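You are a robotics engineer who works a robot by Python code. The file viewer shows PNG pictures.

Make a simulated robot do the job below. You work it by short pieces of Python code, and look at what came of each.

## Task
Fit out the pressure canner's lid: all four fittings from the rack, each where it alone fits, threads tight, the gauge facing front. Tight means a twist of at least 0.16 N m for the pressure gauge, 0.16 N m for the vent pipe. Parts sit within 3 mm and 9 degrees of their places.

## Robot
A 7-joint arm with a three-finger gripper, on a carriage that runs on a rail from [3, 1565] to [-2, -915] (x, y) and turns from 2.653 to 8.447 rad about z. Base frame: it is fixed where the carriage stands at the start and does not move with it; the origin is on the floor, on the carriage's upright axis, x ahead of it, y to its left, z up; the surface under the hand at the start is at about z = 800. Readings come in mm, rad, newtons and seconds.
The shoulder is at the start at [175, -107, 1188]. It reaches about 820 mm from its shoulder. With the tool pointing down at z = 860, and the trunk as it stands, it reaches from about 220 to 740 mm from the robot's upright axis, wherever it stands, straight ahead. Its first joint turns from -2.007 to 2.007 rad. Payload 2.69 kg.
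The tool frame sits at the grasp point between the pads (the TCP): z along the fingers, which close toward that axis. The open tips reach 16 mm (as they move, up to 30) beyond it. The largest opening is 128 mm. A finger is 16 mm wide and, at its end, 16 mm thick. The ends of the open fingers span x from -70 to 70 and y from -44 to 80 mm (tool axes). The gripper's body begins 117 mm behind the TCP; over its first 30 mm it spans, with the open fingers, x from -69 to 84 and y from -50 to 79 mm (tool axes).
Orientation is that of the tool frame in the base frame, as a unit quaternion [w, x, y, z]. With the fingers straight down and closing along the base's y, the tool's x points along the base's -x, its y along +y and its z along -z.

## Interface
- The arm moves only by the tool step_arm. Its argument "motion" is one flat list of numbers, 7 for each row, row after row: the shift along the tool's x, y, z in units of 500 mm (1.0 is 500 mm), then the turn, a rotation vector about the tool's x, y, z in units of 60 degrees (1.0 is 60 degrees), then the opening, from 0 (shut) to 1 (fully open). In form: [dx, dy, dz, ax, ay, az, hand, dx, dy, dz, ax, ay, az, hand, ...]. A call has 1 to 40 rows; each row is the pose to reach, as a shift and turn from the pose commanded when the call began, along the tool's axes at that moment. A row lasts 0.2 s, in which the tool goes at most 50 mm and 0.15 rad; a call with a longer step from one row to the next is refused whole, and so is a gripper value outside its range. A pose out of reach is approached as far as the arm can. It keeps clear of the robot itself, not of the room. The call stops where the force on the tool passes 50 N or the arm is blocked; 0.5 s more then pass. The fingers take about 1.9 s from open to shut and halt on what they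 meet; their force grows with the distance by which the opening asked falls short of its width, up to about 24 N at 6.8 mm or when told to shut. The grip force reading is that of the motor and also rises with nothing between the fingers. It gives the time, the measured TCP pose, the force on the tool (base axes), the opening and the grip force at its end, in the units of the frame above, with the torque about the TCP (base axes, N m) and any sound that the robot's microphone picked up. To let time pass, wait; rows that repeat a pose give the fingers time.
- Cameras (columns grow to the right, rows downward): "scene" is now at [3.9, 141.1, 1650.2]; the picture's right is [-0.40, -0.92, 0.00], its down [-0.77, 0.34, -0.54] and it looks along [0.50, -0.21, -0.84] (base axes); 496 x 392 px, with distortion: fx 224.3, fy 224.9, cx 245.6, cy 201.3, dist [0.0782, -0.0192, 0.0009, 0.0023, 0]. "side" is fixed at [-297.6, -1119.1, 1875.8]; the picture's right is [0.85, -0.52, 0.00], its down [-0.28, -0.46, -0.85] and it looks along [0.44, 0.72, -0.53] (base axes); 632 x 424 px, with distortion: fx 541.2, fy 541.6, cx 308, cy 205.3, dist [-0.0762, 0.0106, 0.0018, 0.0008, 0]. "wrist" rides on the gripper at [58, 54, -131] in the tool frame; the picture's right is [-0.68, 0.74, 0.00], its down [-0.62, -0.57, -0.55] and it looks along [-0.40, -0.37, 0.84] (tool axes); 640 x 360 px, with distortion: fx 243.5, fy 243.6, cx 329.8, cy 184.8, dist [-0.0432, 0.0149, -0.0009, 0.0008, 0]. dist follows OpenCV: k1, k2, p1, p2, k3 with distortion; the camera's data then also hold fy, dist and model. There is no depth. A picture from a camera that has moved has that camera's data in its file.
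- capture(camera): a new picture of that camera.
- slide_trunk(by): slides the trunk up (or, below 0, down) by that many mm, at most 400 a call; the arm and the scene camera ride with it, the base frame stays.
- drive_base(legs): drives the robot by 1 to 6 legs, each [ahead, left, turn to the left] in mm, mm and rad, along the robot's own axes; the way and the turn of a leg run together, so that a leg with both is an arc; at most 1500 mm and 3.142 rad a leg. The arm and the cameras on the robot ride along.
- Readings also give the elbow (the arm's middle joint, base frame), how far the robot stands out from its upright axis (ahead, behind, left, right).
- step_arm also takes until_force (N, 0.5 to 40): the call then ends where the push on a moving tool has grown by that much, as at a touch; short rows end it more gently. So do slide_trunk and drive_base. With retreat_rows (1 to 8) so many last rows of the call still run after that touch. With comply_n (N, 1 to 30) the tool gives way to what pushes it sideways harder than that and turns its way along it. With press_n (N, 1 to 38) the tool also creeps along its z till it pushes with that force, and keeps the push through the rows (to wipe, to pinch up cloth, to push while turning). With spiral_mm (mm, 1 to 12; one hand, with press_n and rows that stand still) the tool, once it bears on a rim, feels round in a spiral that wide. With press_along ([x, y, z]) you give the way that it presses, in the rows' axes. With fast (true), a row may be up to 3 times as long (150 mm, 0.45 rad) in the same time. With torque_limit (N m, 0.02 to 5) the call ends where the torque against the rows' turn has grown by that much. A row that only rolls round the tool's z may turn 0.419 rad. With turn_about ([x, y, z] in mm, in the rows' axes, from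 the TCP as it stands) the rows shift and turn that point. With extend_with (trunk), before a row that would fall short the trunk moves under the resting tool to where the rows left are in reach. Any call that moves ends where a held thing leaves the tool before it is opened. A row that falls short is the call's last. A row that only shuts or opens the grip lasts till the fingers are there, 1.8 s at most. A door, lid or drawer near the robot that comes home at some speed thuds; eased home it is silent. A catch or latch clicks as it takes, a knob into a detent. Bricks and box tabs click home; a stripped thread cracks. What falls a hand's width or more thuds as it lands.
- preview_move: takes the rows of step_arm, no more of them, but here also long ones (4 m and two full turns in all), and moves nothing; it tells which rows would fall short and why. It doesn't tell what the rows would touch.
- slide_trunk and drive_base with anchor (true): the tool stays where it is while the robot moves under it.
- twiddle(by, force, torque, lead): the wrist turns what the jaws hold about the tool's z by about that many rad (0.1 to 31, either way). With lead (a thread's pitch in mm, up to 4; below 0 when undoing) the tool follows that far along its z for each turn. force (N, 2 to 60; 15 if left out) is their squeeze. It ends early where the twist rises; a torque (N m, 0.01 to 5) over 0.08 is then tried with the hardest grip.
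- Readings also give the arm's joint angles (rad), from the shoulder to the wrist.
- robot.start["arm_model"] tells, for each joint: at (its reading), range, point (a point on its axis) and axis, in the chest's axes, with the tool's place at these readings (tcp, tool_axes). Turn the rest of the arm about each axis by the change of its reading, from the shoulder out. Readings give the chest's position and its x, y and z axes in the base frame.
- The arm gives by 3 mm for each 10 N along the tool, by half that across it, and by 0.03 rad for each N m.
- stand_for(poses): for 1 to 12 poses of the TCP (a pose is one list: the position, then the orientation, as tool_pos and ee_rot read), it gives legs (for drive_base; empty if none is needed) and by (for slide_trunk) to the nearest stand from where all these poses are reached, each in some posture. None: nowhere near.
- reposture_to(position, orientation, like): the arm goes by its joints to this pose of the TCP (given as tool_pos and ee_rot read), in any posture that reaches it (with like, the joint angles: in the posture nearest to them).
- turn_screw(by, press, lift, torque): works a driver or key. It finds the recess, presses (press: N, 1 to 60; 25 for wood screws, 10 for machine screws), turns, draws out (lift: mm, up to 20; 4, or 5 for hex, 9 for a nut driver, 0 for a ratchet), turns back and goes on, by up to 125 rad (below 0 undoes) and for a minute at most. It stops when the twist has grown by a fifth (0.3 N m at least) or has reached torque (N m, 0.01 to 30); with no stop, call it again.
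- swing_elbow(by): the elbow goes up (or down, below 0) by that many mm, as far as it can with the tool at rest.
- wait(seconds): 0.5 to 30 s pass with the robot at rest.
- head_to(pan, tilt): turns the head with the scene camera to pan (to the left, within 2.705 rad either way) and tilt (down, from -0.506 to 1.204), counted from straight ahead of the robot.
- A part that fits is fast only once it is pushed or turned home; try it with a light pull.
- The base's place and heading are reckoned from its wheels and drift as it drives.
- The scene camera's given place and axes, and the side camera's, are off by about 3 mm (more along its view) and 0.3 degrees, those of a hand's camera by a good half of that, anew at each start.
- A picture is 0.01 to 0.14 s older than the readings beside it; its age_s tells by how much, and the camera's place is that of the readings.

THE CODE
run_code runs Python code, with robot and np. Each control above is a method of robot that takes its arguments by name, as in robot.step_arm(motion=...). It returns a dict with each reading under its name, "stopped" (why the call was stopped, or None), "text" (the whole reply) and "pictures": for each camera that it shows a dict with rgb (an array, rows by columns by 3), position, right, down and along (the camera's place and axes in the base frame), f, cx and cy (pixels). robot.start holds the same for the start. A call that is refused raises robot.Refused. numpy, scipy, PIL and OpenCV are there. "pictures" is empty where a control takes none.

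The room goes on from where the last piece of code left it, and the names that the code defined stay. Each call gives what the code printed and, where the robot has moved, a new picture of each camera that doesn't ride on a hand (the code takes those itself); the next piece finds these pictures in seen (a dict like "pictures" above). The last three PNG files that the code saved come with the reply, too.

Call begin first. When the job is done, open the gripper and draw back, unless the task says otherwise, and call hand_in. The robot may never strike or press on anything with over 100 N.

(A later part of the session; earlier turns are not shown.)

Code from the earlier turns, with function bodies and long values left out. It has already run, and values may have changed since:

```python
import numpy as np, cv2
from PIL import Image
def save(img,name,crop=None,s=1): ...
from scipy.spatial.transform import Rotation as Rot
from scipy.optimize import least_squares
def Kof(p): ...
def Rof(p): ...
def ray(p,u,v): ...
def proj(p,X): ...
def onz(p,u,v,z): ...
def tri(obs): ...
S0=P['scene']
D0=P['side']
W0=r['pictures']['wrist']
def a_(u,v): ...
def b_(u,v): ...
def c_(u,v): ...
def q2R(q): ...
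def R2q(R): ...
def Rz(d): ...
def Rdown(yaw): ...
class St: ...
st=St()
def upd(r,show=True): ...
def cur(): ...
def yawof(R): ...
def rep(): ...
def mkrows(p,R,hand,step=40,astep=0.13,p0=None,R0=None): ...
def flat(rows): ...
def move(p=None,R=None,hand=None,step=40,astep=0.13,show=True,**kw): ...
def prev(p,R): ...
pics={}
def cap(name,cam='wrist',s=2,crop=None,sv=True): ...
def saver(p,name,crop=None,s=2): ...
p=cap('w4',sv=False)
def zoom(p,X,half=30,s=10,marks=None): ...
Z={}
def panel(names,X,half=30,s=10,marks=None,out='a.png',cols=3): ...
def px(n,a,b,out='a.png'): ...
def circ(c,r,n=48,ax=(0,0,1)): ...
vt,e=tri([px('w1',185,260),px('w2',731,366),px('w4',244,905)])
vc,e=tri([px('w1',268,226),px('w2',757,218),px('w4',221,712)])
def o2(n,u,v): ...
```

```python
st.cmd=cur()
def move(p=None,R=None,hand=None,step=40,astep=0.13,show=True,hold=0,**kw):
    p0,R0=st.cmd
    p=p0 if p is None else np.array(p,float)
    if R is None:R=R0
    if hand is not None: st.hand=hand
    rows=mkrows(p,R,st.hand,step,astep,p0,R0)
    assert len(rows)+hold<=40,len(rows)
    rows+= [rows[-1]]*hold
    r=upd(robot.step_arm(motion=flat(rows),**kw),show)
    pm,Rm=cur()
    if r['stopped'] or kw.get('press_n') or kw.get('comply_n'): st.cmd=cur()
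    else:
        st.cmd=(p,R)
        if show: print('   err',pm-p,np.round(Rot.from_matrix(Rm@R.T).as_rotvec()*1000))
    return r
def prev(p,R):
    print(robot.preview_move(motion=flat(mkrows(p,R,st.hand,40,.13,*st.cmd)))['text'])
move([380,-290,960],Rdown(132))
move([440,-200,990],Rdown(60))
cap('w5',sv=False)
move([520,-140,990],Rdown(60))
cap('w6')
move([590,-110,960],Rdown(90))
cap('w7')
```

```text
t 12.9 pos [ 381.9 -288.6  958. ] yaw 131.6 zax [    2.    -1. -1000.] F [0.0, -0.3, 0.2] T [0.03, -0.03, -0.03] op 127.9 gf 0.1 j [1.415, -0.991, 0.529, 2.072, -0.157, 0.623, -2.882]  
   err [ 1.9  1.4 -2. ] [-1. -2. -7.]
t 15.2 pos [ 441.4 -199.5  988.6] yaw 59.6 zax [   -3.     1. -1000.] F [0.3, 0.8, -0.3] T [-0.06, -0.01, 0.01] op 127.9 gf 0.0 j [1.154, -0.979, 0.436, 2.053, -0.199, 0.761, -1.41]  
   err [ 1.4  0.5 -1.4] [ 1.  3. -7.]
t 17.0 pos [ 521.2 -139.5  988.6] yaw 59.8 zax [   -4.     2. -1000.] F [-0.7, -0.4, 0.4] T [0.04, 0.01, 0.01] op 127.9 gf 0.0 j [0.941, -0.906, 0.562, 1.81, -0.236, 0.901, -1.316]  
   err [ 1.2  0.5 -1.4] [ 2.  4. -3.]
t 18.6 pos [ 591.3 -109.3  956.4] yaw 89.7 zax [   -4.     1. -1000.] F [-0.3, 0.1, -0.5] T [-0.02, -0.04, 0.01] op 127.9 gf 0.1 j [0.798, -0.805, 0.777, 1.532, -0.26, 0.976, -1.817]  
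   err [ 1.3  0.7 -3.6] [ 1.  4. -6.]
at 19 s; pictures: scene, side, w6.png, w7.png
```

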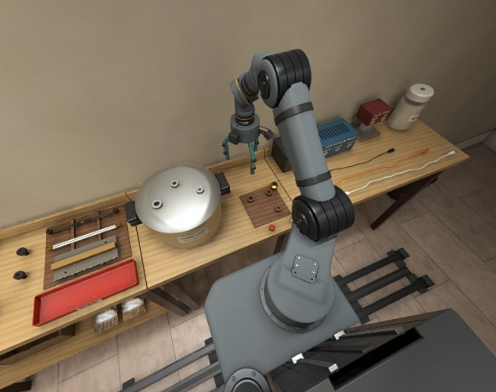

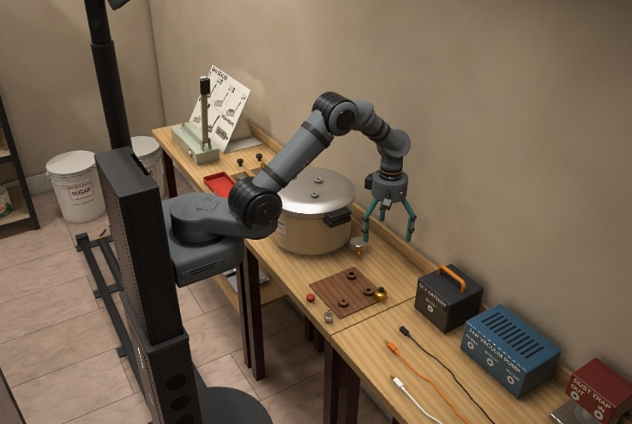

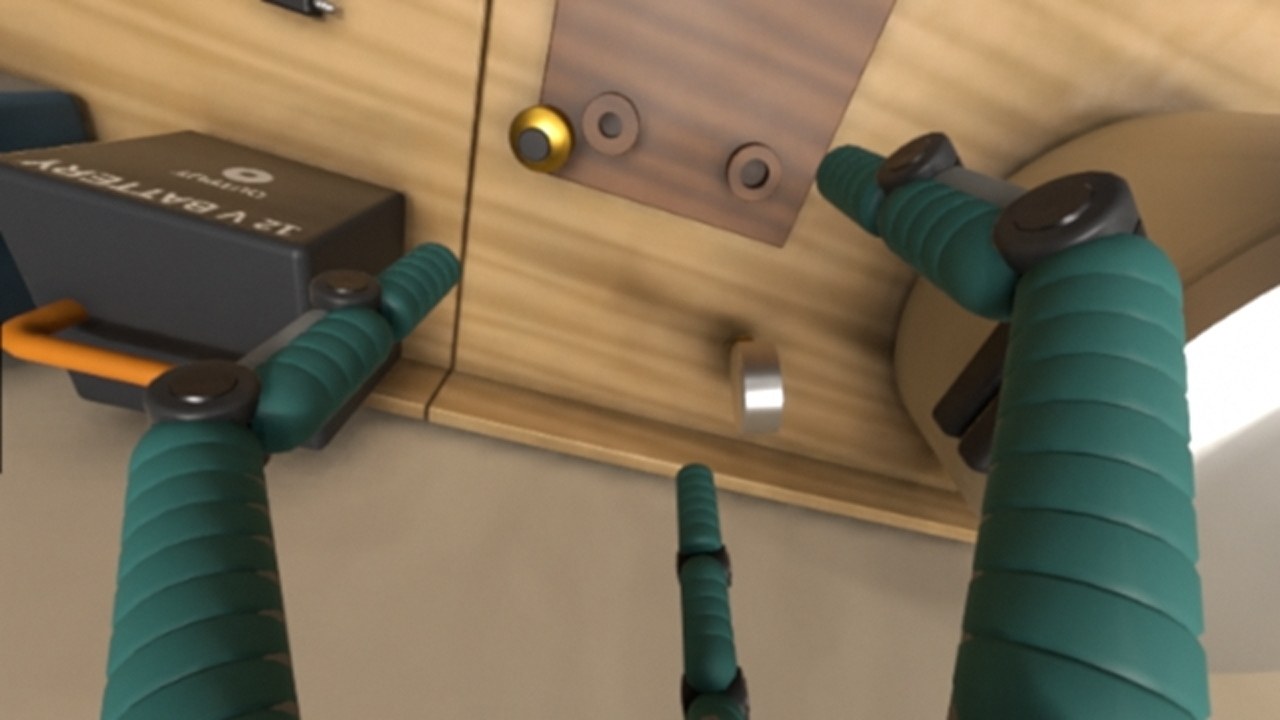

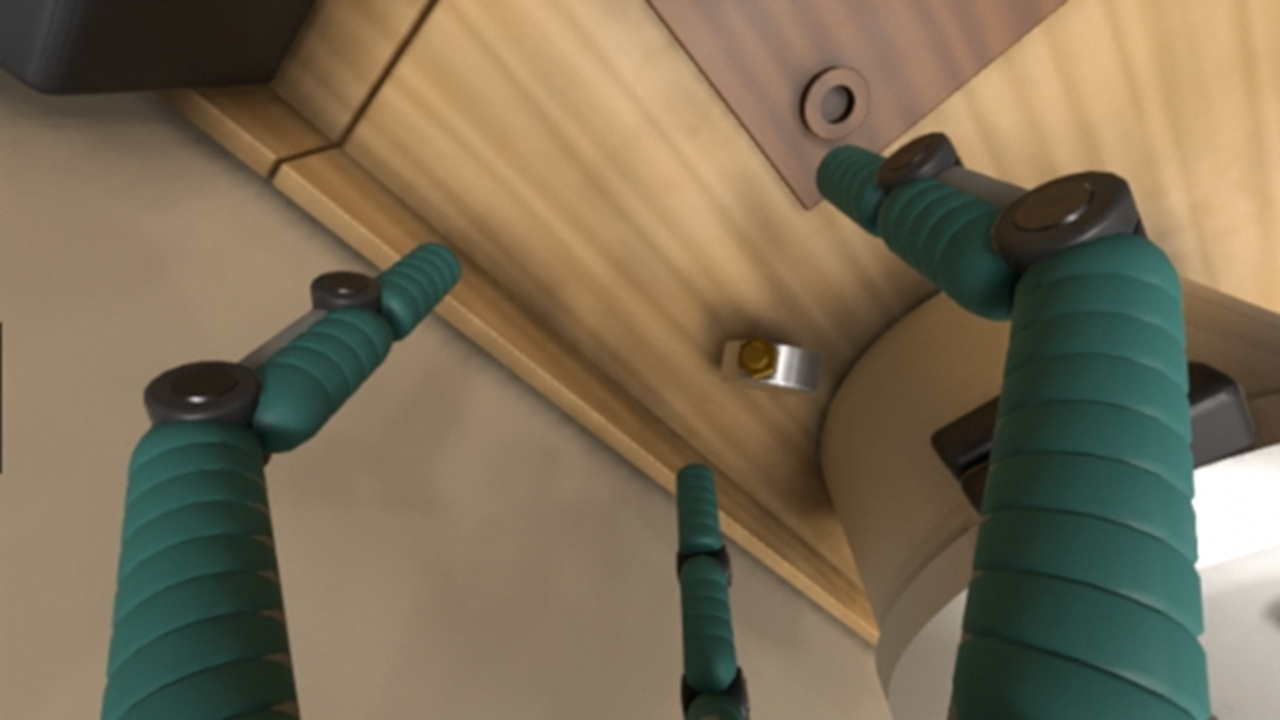

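```python
upd(robot.wait(seconds=2))
cap('w8')
cap('d8','side',s=6,crop=(300,190,430,320))
cap('s8','scene',s=6,crop=(170,130,310,240))
```

```text
t 21.1 pos [ 591.8 -108.7  957. ] yaw 89.5 zax [    0.     0. -1000.] F [-0.2, 0.3, -0.1] T [0.01, -0.01, 0.0] op 127.9 gf 0.1 j [0.798, -0.805, 0.773, 1.532, -0.26, 0.976, -1.815]
at 21 s; pictures: scene, side, w8.png, d8.png, s8.png
```

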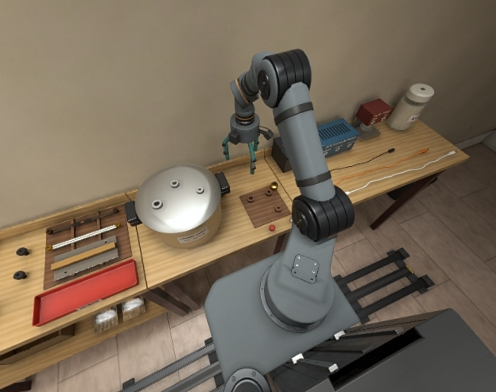

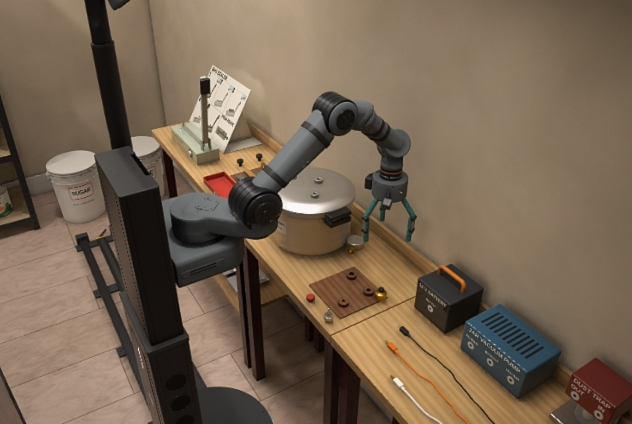

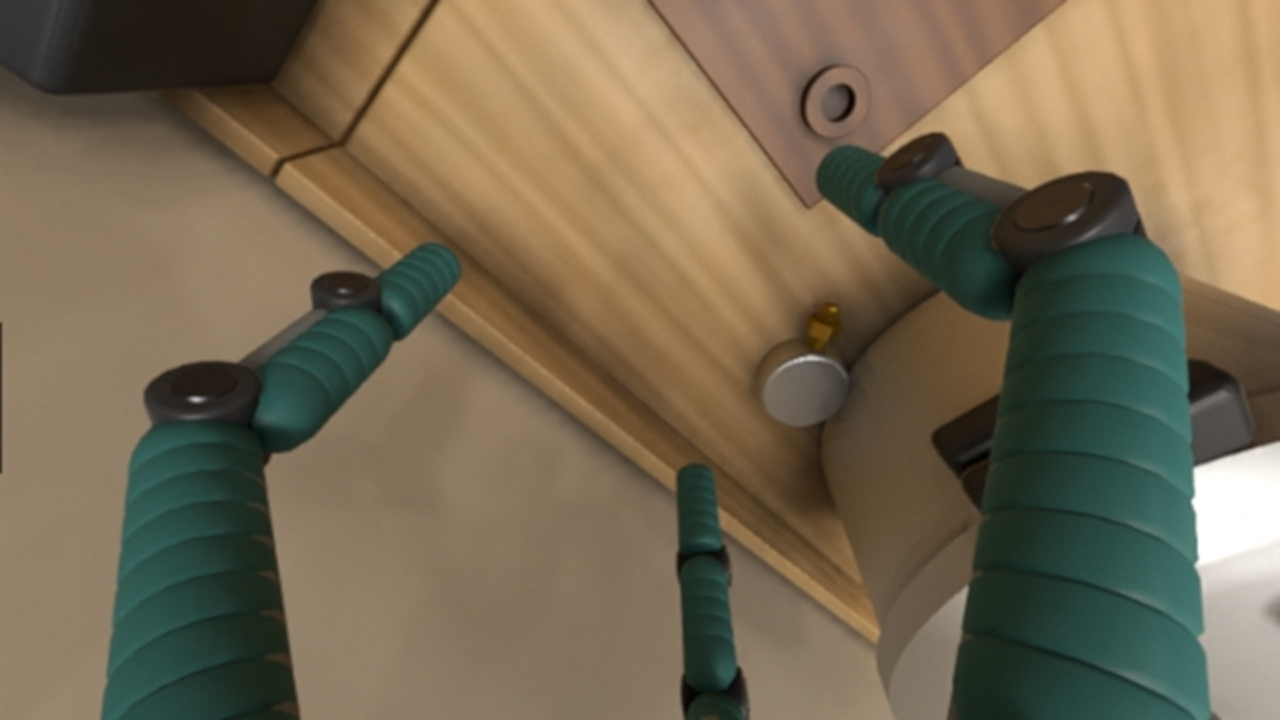

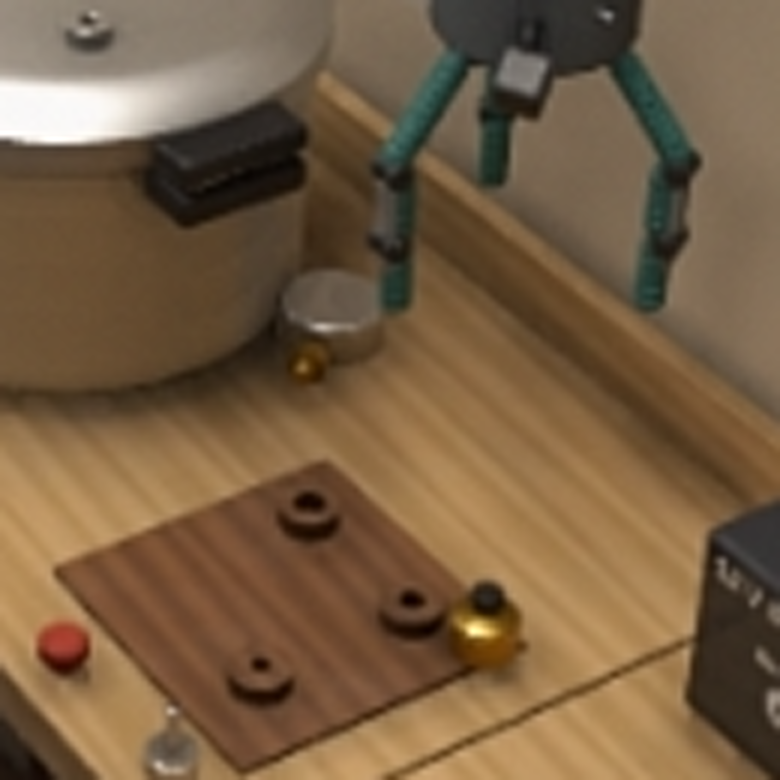

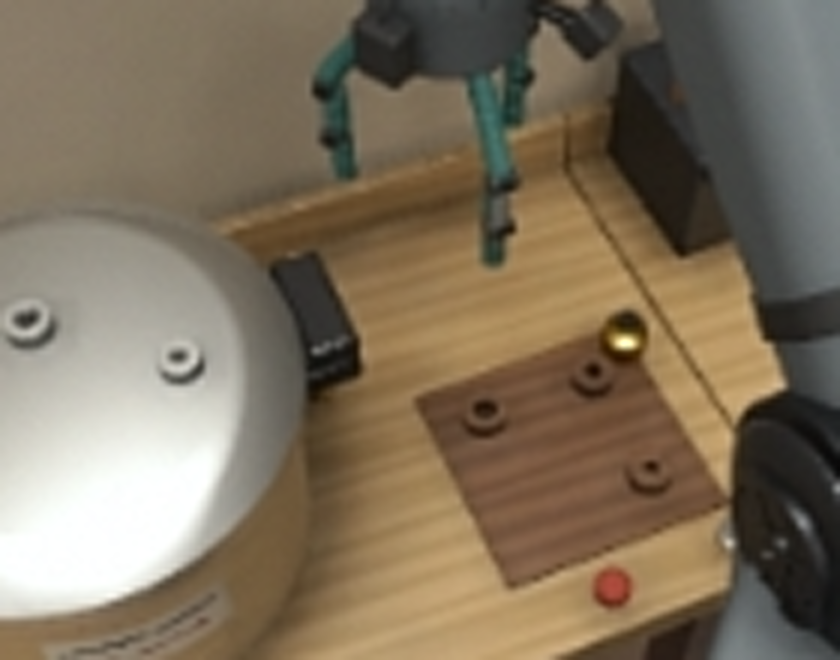

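```python
print(st.r['text'])
panel(['w0','w1','w2','w3','w4','w5','w6','w8'],[489,-178.8,816],half=18,s=10,cols=4,out='a.png')
panel(['w0','w1','w2','w3','w4','w5','w6','w8'],[397.6,-178,816],half=18,s=10,cols=4,out='b.png')
panel(['w0','w1','w2','w3','w4','w5','w6','w8'],[488,-90,816],half=18,s=10,cols=4,out='c.png')
```

```text
clock: 21.1
tool_pos: [591.8, -108.7, 957.0]
ee_rot: [0.0, -0.704, 0.71, 0.0]
ft_force: [-0.2, 0.3, -0.1]
mean force: [0.09, 0.03, 0.0]
wrist_torque: [0.01, -0.01, 0.0]
opening: 127.9
gripper_force: 0.1
joint angles: [0.798, -0.805, 0.773, 1.532, -0.26, 0.976, -1.815]
elbow: [394.8, -113.3, 1366.1]
trunk travel left (down, up): [-803.0, 187.0]
robot x, y, heading: [0.1, 2.3, -0.003]
stands out: [643.0, 218.0, 1776.0, 1125.0]
chest position: [0.1, 0.3, 1187.7]
chest axes: [[1.0, 0.0, 0.0], [0.0, 1.0, 0.0], [0.0, 0.0, 1.0]]
head pan, tilt: [-0.41, 1.0]
at 21 s; pictures: a.png, b.png, c.png
```

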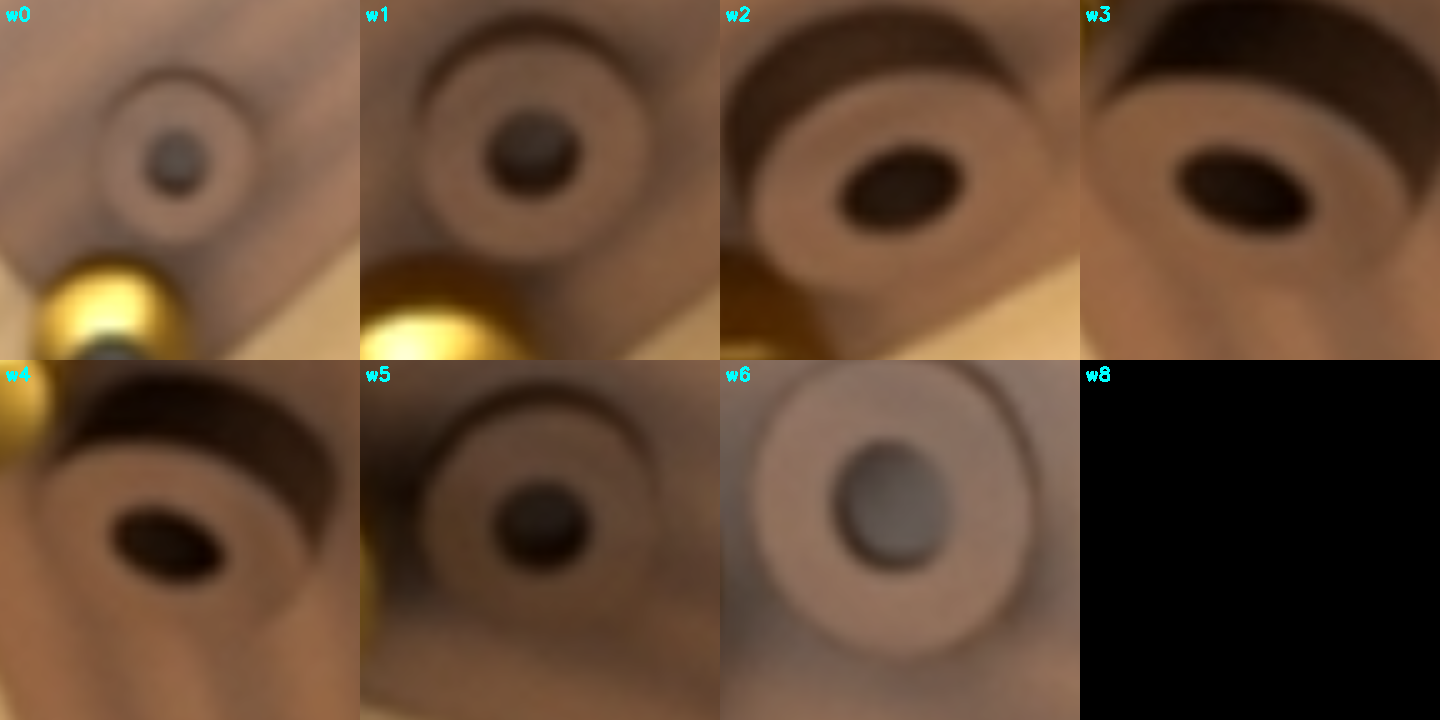

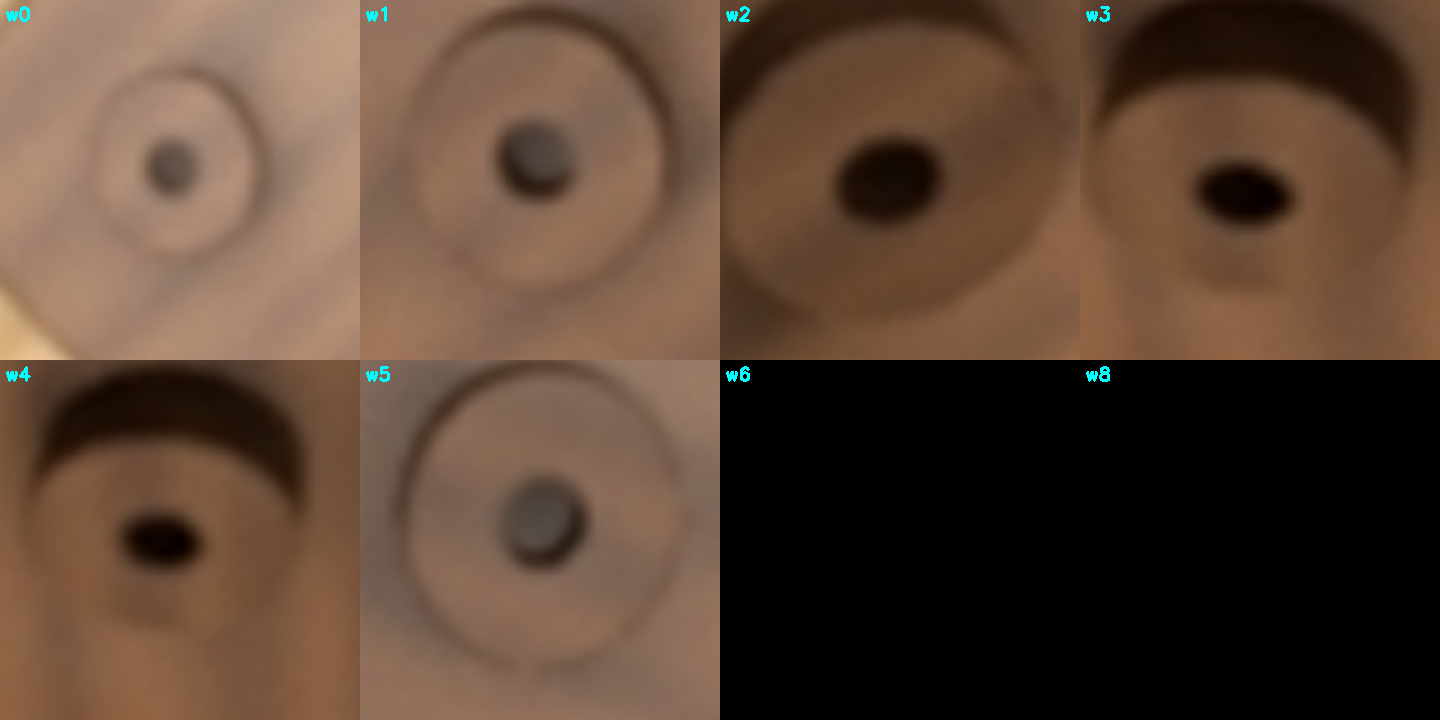

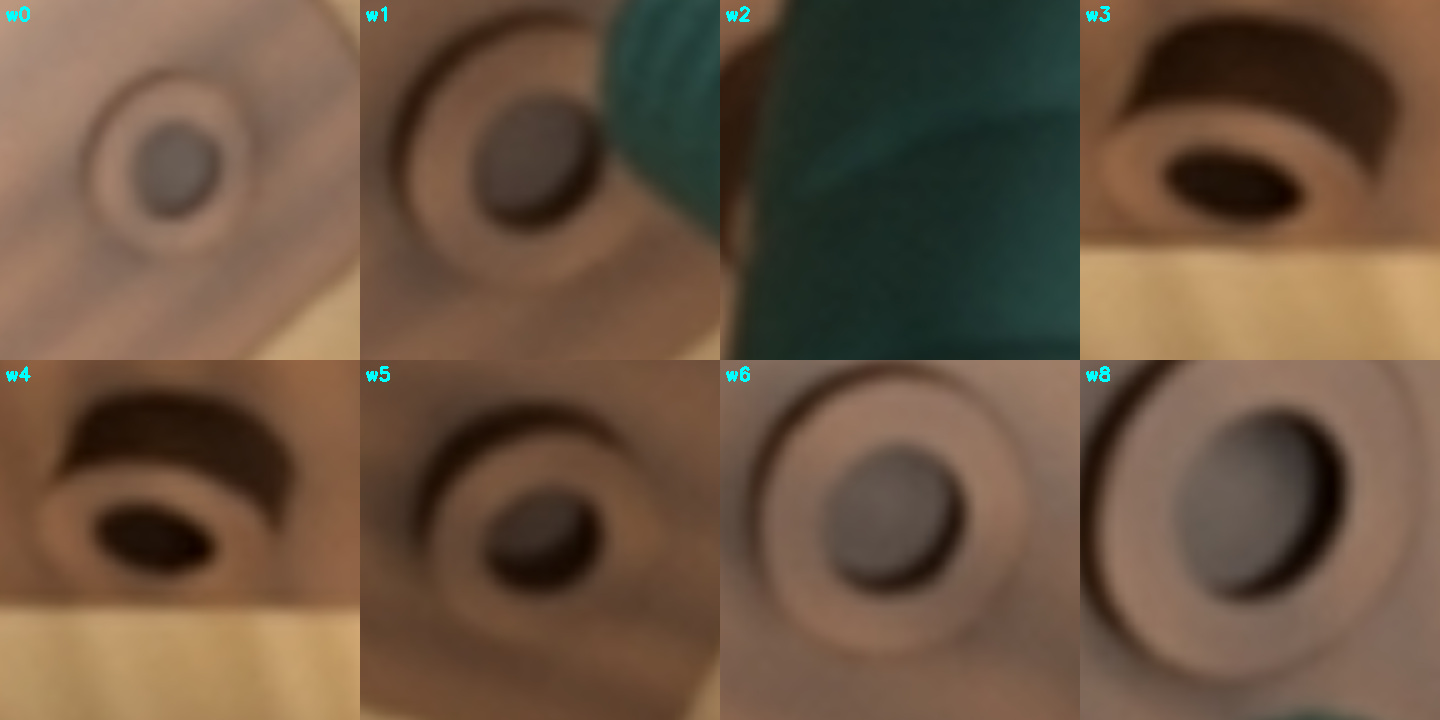

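```python
OBS={}
def add(k,out,lst):
    OBS.setdefault(k,[])
    for n,a,b in lst:
        _,u,v=px(n,a,b,out);OBS[k].append((n,u,v))
add('r2','a.png',[('w0',176,163),('w1',533,153),('w2',901,189),('w3',1244,191),('w4',168,544),('w5',542,527),('w6',893,506)])
add('r3','b.png',[('w0',171,166),('w1',537,159),('w2',889,181),('w3',1244,194),('w4',161,541),('w5',543,522)])
add('r1','c.png',[('w0',176,169),('w1',537,163),('w3',1235,184),('w4',154,539),('w5',544,540),('w6',896,520),('w8',1261,505)])
def h(n,u,v): return (n,(u+.5)/2-.5,(v+.5)/2-.5)
OBS['corner']=[h('w1',514,177),h('w2',654,339),h('w3',644,431),h('w4',663,429),h('w0',538,102)]
OBS['wt']=[h('w1',677,344),h('w2',846,538),h('w3',293,499),h('w4',370,483),h('w6',533,146)]
OBS['c1']=[h('w0',781,114),h('w3',398,626),h('w4',440,603),h('w6',783,246),h('w8',809,208)]
def corr(p,d):
    q=dict(p);R=Rof(p);q['position']=np.array(p['position'])+R.T@d[:3]
    R2=Rot.from_rotvec(d[3:6]/1000).as_matrix()@R
    q['right'],q['down'],q['along']=R2;return q
def ba(skip=(),pri=(2.,3.),show=True):
    keys=list(OBS)
    X0=[tri([(raw[n],u,v) for n,u,v in OBS[k]])[0] for k in keys]
    def res(x,det=False):
        d=x[:6];o=[];C={n:corr(raw[n],d) for n in raw}
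        for i,k in enumerate(keys):
            for n,u,v in OBS[k]:
                e=proj(C[n],x[6+3*i:9+3*i])[0]-[u,v]
                if det: print(k,n,e)
                o+=list(e/(0.4 if n not in skip else 10))
        return np.r_[o,d[:3]/pri[0],d[3:]/pri[1]]
    s=least_squares(res,np.r_[np.zeros(6),np.ravel(X0)],loss='soft_l1')
    if show: res(s.x,True)
    print('delta',s.x[:6],'sd',np.sqrt(np.diag(np.linalg.inv(s.jac.T@s.jac)))[:6])
    XX={k:s.x[6+3*i:9+3*i] for i,k in enumerate(keys)};print(XX)
    return s.x[:6],XX
raw={n:p for n,p in pics.items() if n[0]=='w'}
dl,XX=ba()
```

```text
r2 w0 [ 0.11 -0.08]
r2 w1 [-0.3   0.97]
r2 w2 [ 0.13 -0.21]
r2 w3 [-0.27 -0.18]
r2 w4 [0.51 0.45]
r2 w5 [-0.23 -0.43]
r2 w6 [0.16 0.24]
r3 w0 [ 0.39 -0.13]
r3 w1 [-0.34  0.9 ]
r3 w2 [ 0.52 -0.23]
r3 w3 [-0.36 -0.18]
r3 w4 [0.51 0.26]
r3 w5 [-0.18 -0.35]
r1 w0 [ 0.02 -0.02]
r1 w1 [-0.06  0.81]
r1 w3 [-0.12 -0.11]
r1 w4 [ 0.77 -0.01]
r1 w5 [-0.2 -0.2]
r1 w6 [0.12 0.45]
r1 w8 [0.39 0.08]
corner w1 [-0.56  0.35]
corner w2 [ 0.26 -0.32]
corner w3 [-0.93 -0.14]
corner w4 [0.09 0.14]
corner w0 [-0.52 -0.52]
wt w1 [-0.52  1.46]
wt w2 [ 0.24 -0.25]
wt w3 [-0.95 -0.54]
wt w4 [0.35 0.39]
wt w6 [ 0.51 -0.16]
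c1 w0 [-0.15 -0.22]
c1 w3 [ 0.16 -0.27]
c1 w4 [-0.09  0.23]
c1 w6 [-0.52  0.76]
c1 w8 [0.3 0. ]
delta [2.31 2.14 0.65 2.09 3.58 2.3 ] sd [0.65 1.39 2.01 1.53 1.92 1.09]
{'r2': array([ 487.44, -178.71,  820.27]), 'r3': array([ 397.39, -178.37,  820.08]), 'r1': array([487.65, -91.38, 820.19]), 'corner': array([ 357.89, -220.35,  805.44]), 'wt': array([ 506.17, -214.05,  840.72]), 'c1': array([526.33, -53.39, 807.99])}
at 21 s; pictures: none, as the robot has not moved
```

```python
def cap(name,cam='wrist',s=2,crop=None,sv=True,settle=0.5):
    if settle: upd(robot.wait(seconds=settle),False)
    p=robot.capture(camera=cam)['pictures'][cam]; p['tcp']=cur(); p['op']=st.r['opening']
    if cam=='wrist': raw[name]=p; p=corr(p,dl)
    pics[name]=p
    if sv: save(p['rgb'],name+'.png',crop,s)
    return p
move([560,-130,990],Rdown(75),hand=1)
move([410,-275,900],Rdown(20),hand=0.5,hold=2)
cap('w9',sv=False); rep()
move([410,-275,850],Rdown(20),hand=0.2,hold=3)
cap('w10'); rep()
r=move([410,-275,820],Rdown(20),step=2,until_force=2.5)
print(r['text'])
```

```text
t 22.0 pos [ 560.6 -128.9  989.1] yaw 74.5 zax [    7.     0. -1000.] F [-0.3, 0.0, -0.3] T [0.01, -0.03, 0.0] op 127.9 gf 0.0 j [0.855, -0.831, 0.639, 1.66, -0.258, 0.979, -1.588]  
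   err [ 0.6  1.1 -0.9] [ 0. -7. -9.]
t 24.4 pos [ 412.3 -271.9  898.6] yaw 19.5 zax [   -0.     2. -1000.] F [-0.4, 0.0, 0.0] T [-0.01, 0.0, 0.0] op 64.0 gf 0.3 j [1.262, -0.874, 0.7, 2.072, -0.098, 0.431, -0.846]  
   err [ 2.3  3.1 -1.4] [  2.   0. -10.]
t 24.9 pos [ 412.4 -271.6  898.7] yaw 19.6 zax [   -0.     2. -1000.] F [0.3, 0.5, -0.5] T [-0.01, -0.02, -0.01] op 63.5 gf 0.0 j [1.262, -0.874, 0.7, 2.072, -0.099, 0.431, -0.846]  
t 26.1 pos [ 413.7 -271.6  848.2] yaw 19.6 zax [   -0.     2. -1000.] F [0.0, -0.1, -0.2] T [0.02, -0.02, 0.0] op 25.4 gf 0.1 j [1.262, -0.876, 0.862, 2.044, -0.054, 0.276, -0.812]  
   err [ 3.7  3.4 -1.8] [ 2.  0. -7.]
t 26.6 pos [ 413.6 -271.5  848.3] yaw 19.6 zax [   -0.     2. -1000.] F [0.2, 0.4, 0.1] T [0.01, 0.01, -0.04] op 25.4 gf 0.1 j [1.262, -0.876, 0.862, 2.044, -0.054, 0.276, -0.812]  
t 29.4 pos [ 411.  -273.1  829.7] yaw 19.6 zax [   -0.     2. -1000.] F [-0.2, 0.5, 1.2] T [0.02, 0.01, 0.0] op 25.4 gf 0.1 j [1.264, -0.874, 0.923, 2.03, -0.038, 0.222, -0.803] STOP stopped in row 11: the force on the tool changed by as much as was asked; the commanded pose now lies on the row's line, as far along as the tool got
clock: 29.4
tool_pos: [411.0, -273.1, 829.7]
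ee_rot: [0.0, -0.17, 0.985, 0.001]
ft_force: [-0.2, 0.5, 1.2]
wrist_torque: [0.02, 0.01, 0.0]
opening: 25.4
gripper_force: 0.1
joint angles: [1.264, -0.874, 0.923, 2.03, -0.038, 0.222, -0.803]
elbow: [340.8, -245.6, 1331.4]
joints allow a turn about the tool's z of: [4.014, -2.094]
trunk travel left (down, up): [-803.0, 187.0]
robot x, y, heading: [0.1, 2.3, -0.003]
stands out: [475.0, 218.0, 1776.0, 1125.0]
chest position: [-0.7, 0.2, 1186.4]
chest axes: [[1.0, 0.0, 0.0002], [0.0, 1.0, -0.0001], [-0.0002, 0.0001, 1.0]]
head pan, tilt: [-0.41, 1.0]
stopped in row 11: the force on the tool changed by as much as was asked; the commanded pose now lies on the row's line, as far along as the tool got
at 29 s; pictures: scene, side, w10.png
```

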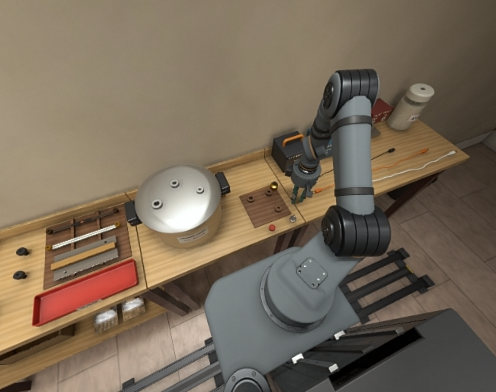

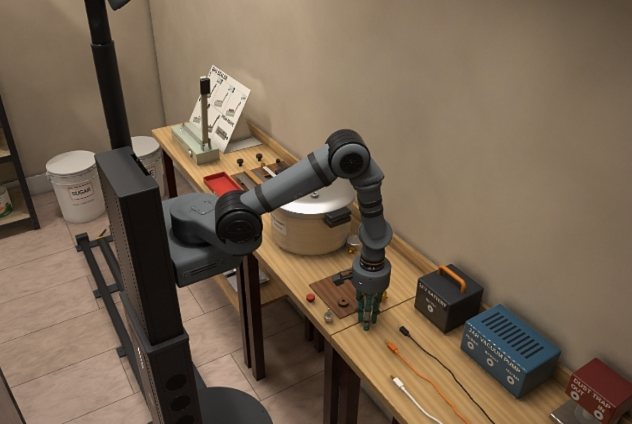

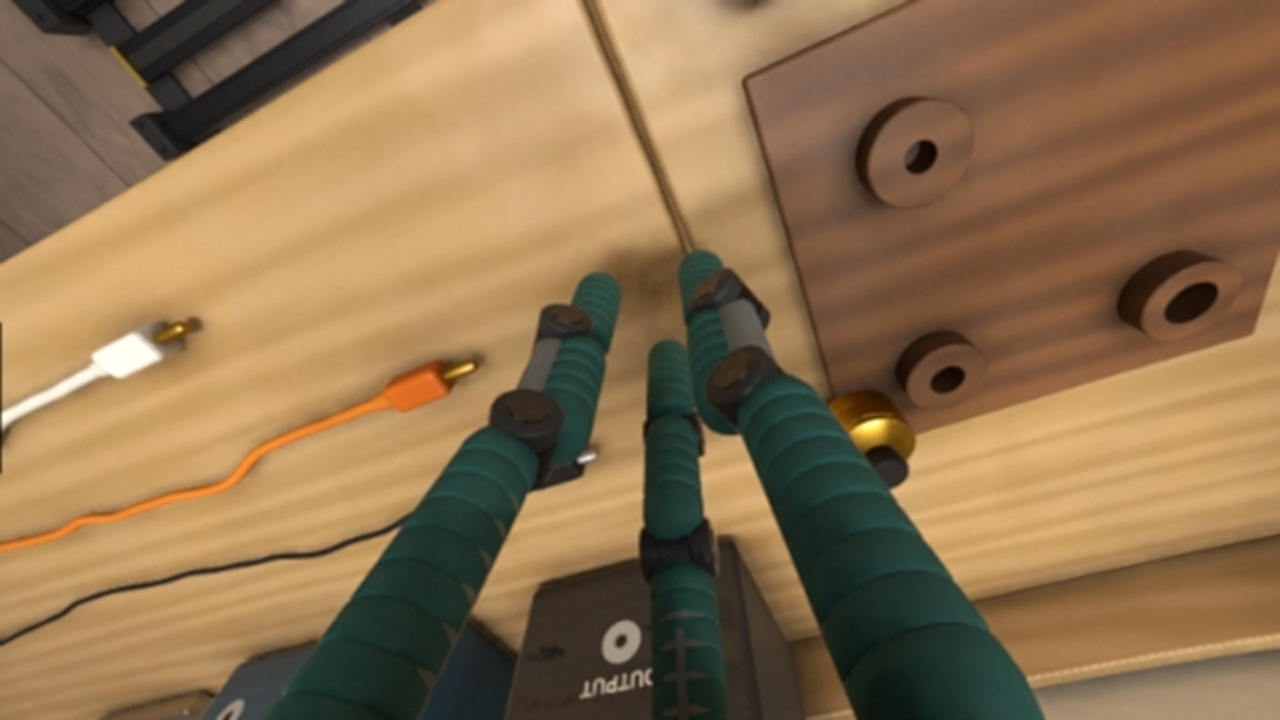

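```python
def sync(): st.cmd=cur()
def fine(p,R,tol=0.5,n=3,show=True,**kw):
    p=np.array(p,float)
    move(p,R,show=False,**kw)
    for i in range(n):
        upd(robot.wait(seconds=0.5),False)
        pm,Rm=cur(); e=p-pm; a=Rot.from_matrix(R@Rm.T).as_rotvec()
        if np.linalg.norm(e)<tol and np.linalg.norm(a)<0.004: break
        sync(); move(p,R,show=False)
    if show:
        rep(); pm,Rm=cur(); print('   err',pm-p,np.round(Rot.from_matrix(Rm@R.T).as_rotvec()*1000))
move([410,-275,900],Rdown(20),hand=0.4)
move([327,-207,900],Rdown(70),hand=0.4)
cap('w11'); rep()
move([327,-207,900],Rdown(-40),hand=0.4)
cap('w12'); rep()
```

```text
t 30.2 pos [ 408.6 -276.   898.3] yaw 20.1 zax [    1.     4. -1000.] F [0.1, 0.1, 0.2] T [0.02, 0.04, -0.02] op 50.9 gf 0.0 j [1.25, -0.85, 0.693, 2.087, -0.096, 0.419, -0.866]  
   err [-1.4 -1.  -1.7] [ 4. -1.  3.]
t 32.4 pos [ 325.9 -207.1  898.3] yaw 70.0 zax [    2.     1. -1000.] F [-0.5, -0.8, 0.1] T [0.01, 0.01, 0.02] op 50.9 gf 0.0 j [1.447, -1.241, 0.576, 2.428, -0.035, 0.159, -1.473]  
   err [-1.1 -0.1 -1.7] [ 1. -2.  1.]
t 32.9 pos [ 325.9 -207.1  898.3] yaw 70.0 zax [    2.     1. -1000.] F [-0.4, -0.1, -0.4] T [0.01, 0.02, -0.01] op 50.9 gf 0.1 j [1.447, -1.241, 0.576, 2.428, -0.035, 0.159, -1.471]  
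t 36.3 pos [ 326.  -208.   900.3] yaw -40.1 zax [   -2.     1. -1000.] F [0.2, -0.8, 1.7] T [0.02, 0.0, -0.02] op 50.9 gf 0.1 j [1.491, -1.293, 0.599, 2.396, -0.056, 0.171, 0.475]  
   err [-1.  -1.   0.3] [ 1.  2. -2.]
t 36.8 pos [ 326.  -208.   900.3] yaw -39.9 zax [    0.     0. -1000.] F [0.4, 0.0, -0.3] T [0.02, 0.01, -0.04] op 50.9 gf 0.0 j [1.491, -1.293, 0.599, 2.396, -0.058, 0.169, 0.471]
at 37 s; pictures: scene, side, w11.png, w12.png
```

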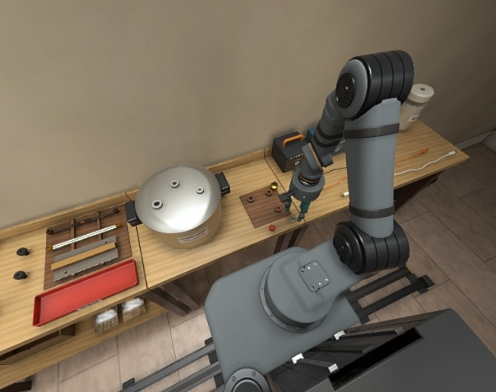

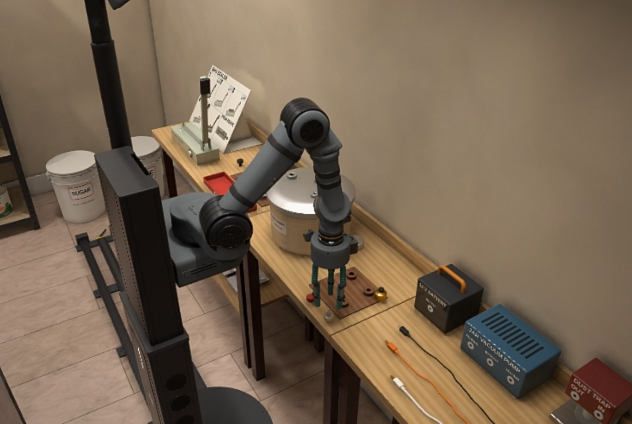

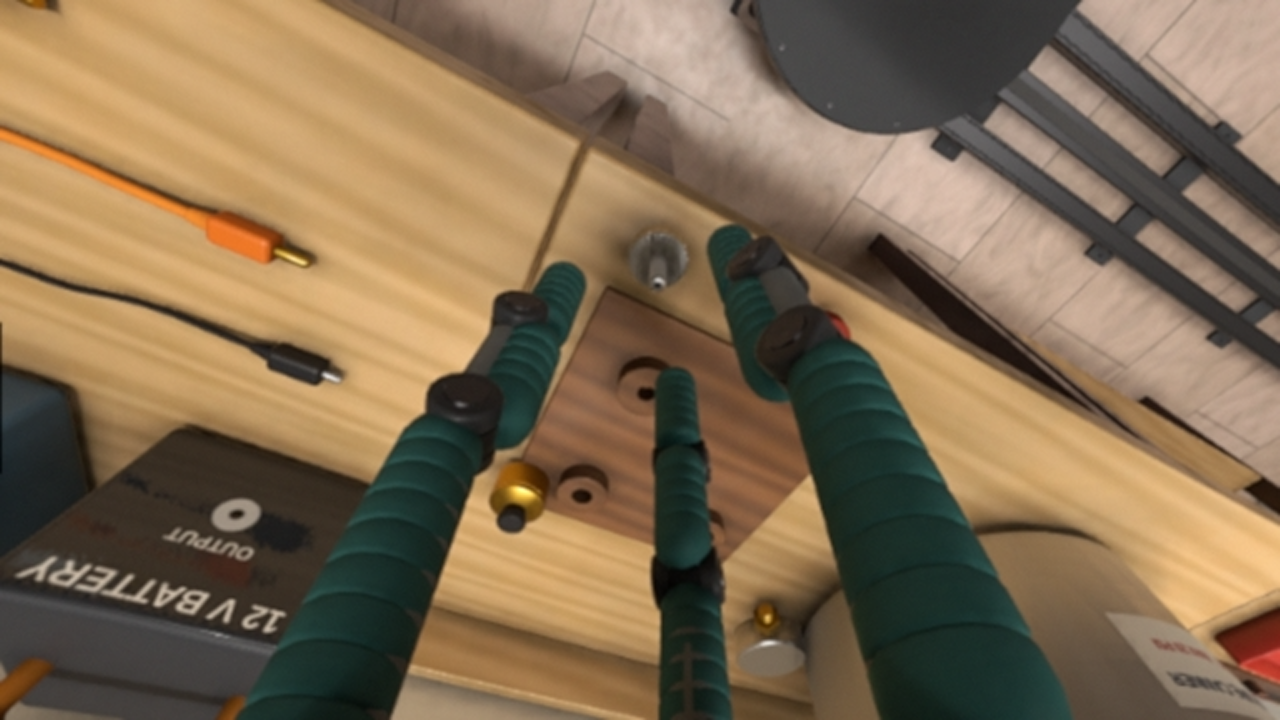

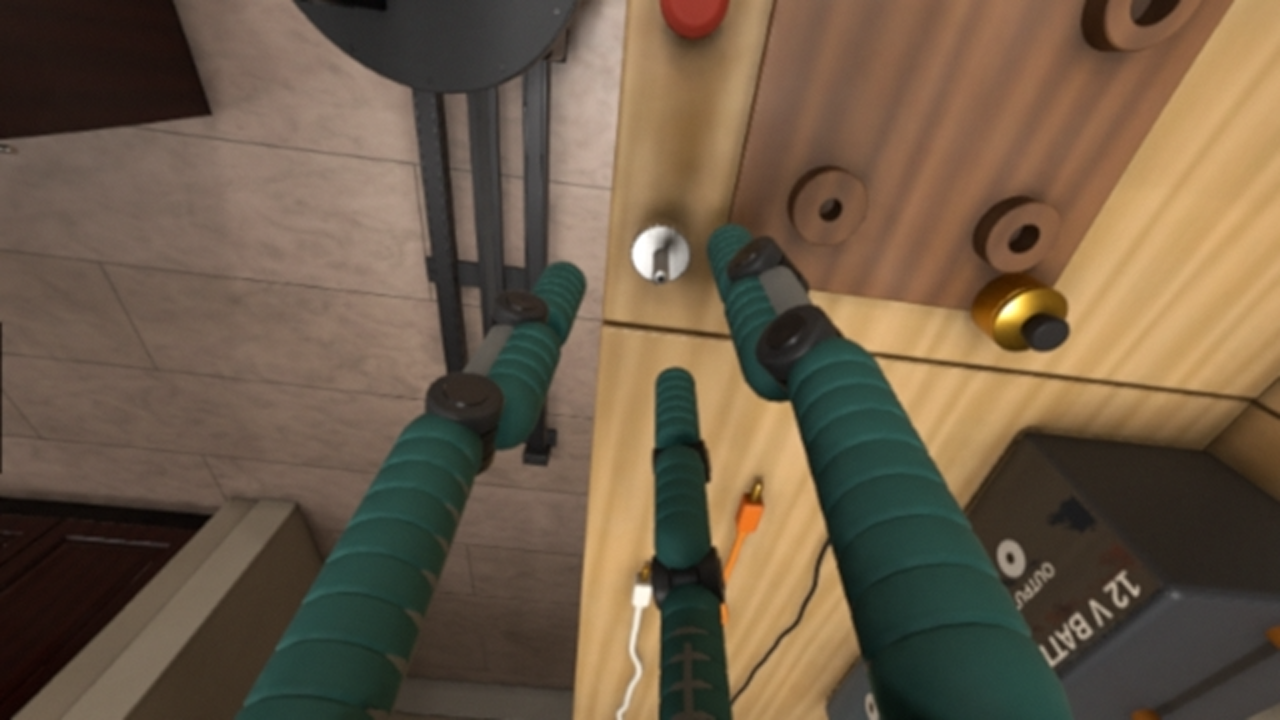

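```python
panel(['w9','w10','w11','w12'],XX['r2'],half=18,s=10,cols=4,out='a.png')
panel(['w9','w10','w11','w12'],XX['r3'],half=18,s=10,cols=4,out='b.png')
panel(['w2','w4','w11','w12'],[326,-207,835],half=22,s=10,cols=2,out='c.png')
```

```text
at 37 s; pictures: a.png, b.png, c.png
```

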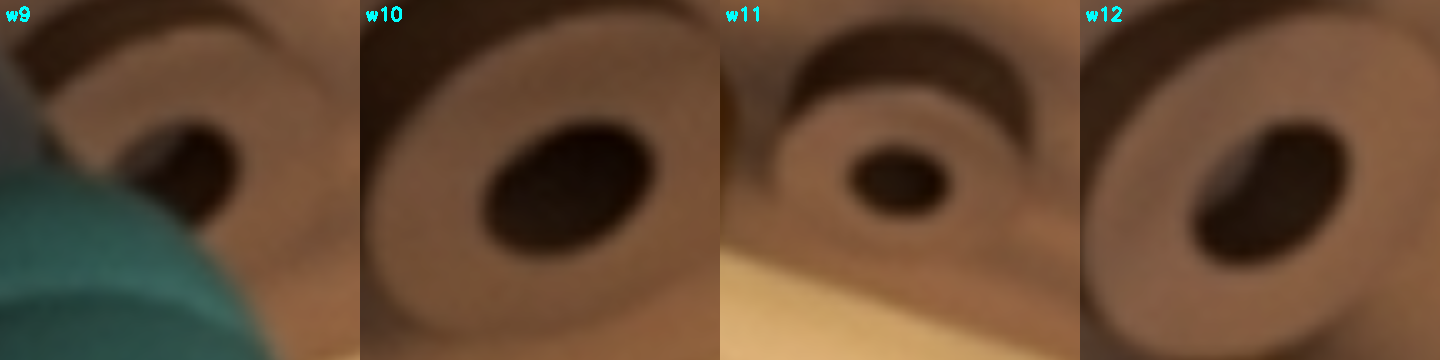

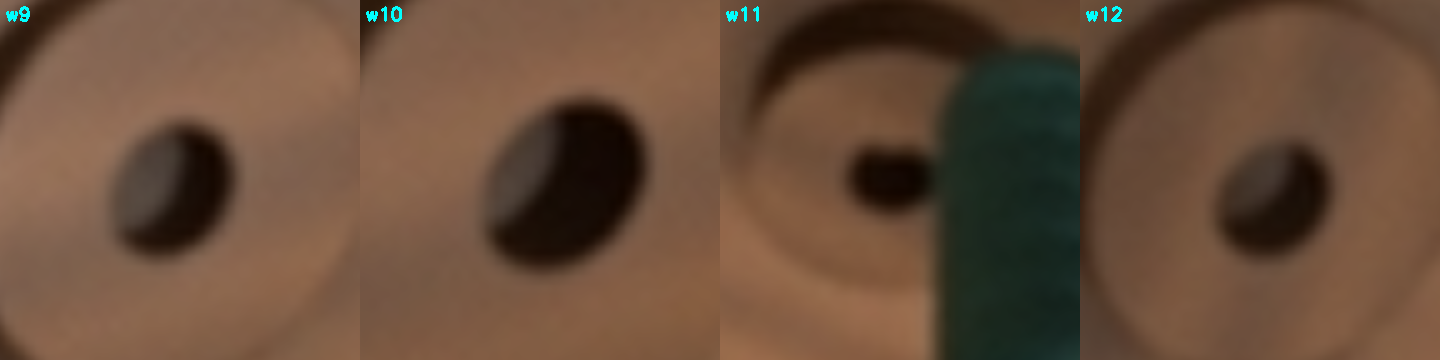

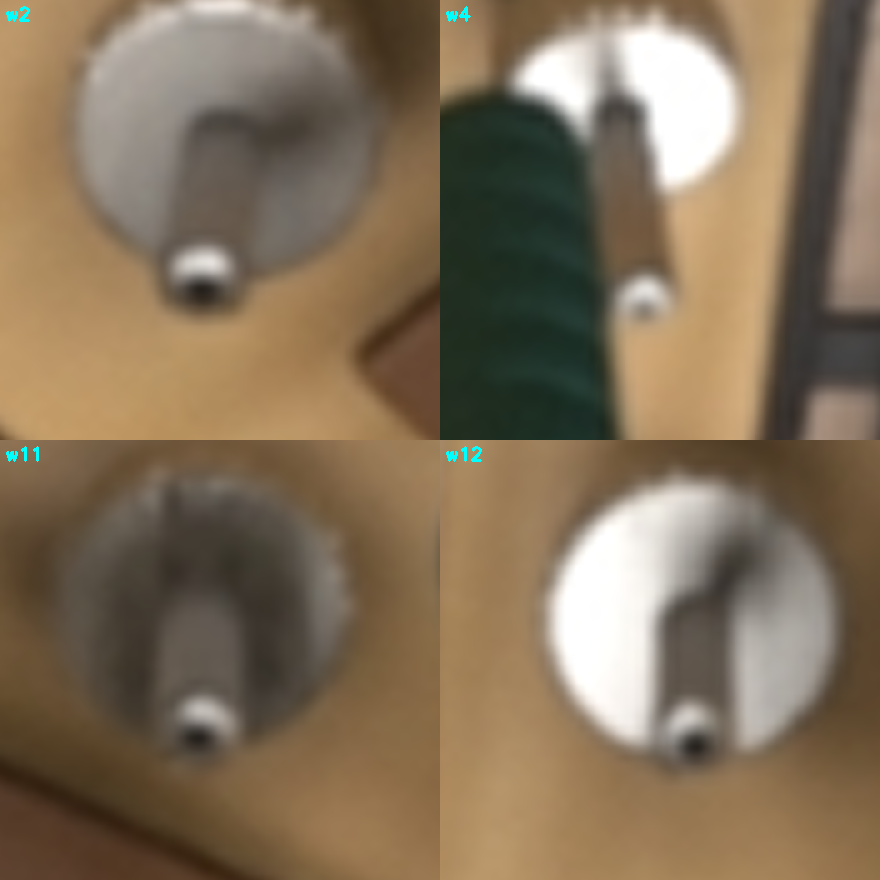

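```python
add('r2','a.png',[('w10',569,187),('w11',900,182),('w12',1270,193)])
add('r3','b.png',[('w9',172,190),('w10',565,184),('w11',893,180),('w12',1274,198)])
OBS['r1'].append(h('w10',1191,302))
OBS['corner'].append(h('w10',746,80));OBS['corner'].append(h('w11',607,288))
OBS['wt']+= [h('w11',510,519),h('w12',1047,333)]
add('vt','c.png',[('w2',202,286),('w4',645,305),('w11',198,736),('w12',693,742)])
add('vc','c.png',[('w2',227,138),('w4',622,110),('w11',203,615),('w12',693,620)])
dl,XX=ba(skip=('w1','w7'))
for n in raw: pics[n]=corr(raw[n],dl)
```

```text
r2 w0 [0.01 0.06]
r2 w1 [-0.28  1.1 ]
r2 w2 [0.42 0.1 ]
r2 w3 [-0.8  -0.05]
r2 w4 [0.13 0.56]
r2 w5 [-0.29 -0.47]
r2 w6 [ 0.1  -0.07]
r2 w10 [-1.51  0.  ]
r2 w11 [0.56 0.03]
r2 w12 [-0.06 -0.22]
r3 w0 [0.1  0.15]
r3 w1 [-0.64  1.21]
r3 w2 [0.44 0.36]
r3 w3 [-0.51 -0.2 ]
r3 w4 [0.41 0.22]
r3 w5 [-0.51 -0.67]
r3 w9 [ 1.38 -0.59]
r3 w10 [-2.07  0.24]
r3 w11 [0.38 0.15]
r3 w12 [-0.18 -0.2 ]
r1 w0 [0.13 0.03]
r1 w1 [0.3  0.72]
r1 w3 [-0.48  0.18]
r1 w4 [0.46 0.25]
r1 w5 [-0.03 -0.13]
r1 w6 [0.38 0.42]
r1 w8 [ 0.69 -0.  ]
r1 w10 [-1.87  0.04]
corner w1 [-0.61  0.64]
corner w2 [0.46 0.23]
corner w3 [-1.13 -0.27]
corner w4 [-0.09  0.06]
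corner w0 [-0.61 -0.25]
corner w10 [-2.12 -0.48]
corner w11 [0.82 0.51]
wt w1 [-0.67  1.47]
wt w2 [ 0.23 -0.18]
wt w3 [-1.35 -0.97]
wt w4 [0.11 0.05]
wt w6 [ 0.35 -0.76]
wt w11 [0.73 1.02]
wt w12 [-0.1   0.34]
c1 w0 [-0.06 -0.28]
c1 w3 [ 0.05 -0.38]
c1 w4 [-0.22  0.16]
c1 w6 [-0.28  0.61]
c1 w8 [ 0.49 -0.09]
vt w2 [0.34 1.02]
vt w4 [ 0.24 -0.45]
vt w11 [0.23 0.07]
vt w12 [-0.31 -0.05]
vc w2 [0.18 0.71]
vc w4 [ 0.02 -0.28]
vc w11 [0.4  0.01]
vc w12 [-0.27 -0.03]
delta [1.72 3.21 0.27 0.9  2.13 2.62] sd [0.38 1.32 1.96 1.02 1.34 1.  ]
{'r2': array([ 487.49, -178.95,  821.7 ]), 'r3': array([ 397.45, -179.09,  821.72]), 'r1': array([487.82, -91.29, 821.3 ]), 'corner': array([ 358.28, -220.78,  807.04]), 'wt': array([ 506.07, -214.39,  841.73]), 'c1': array([526.43, -53.09, 808.39]), 'vt': array([ 328.02, -208.44,  850.29]), 'vc': array([ 327.87, -208.13,  823.4 ])}
at 37 s; pictures: none, as the robot has not moved
```

```python
c=XX['vc'][:2]
mk=[(circ([*c,823.4],12.5),(255,0,0)),(circ([*c,811.4],12.5),(0,255,0)),(circ([*c,850.3],3.3),(0,0,255))]
panel(['w3','w4','w2','w12'],[*c,825],half=30,s=8,cols=2,out='a.png',marks=mk)
mk=[(circ([479.6,106.3,1003.7],12.5),(255,0,0)),(circ([540,178,1003.6],12.5),(255,0,0)),(circ([480.85,250.8,1003],12.5),(255,0,0))]
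panel(['d0','s0'],[500,178,1003],half=30,s=10,cols=2,out='b.png',marks=mk)
```

```text
at 37 s; pictures: a.png, b.png
```

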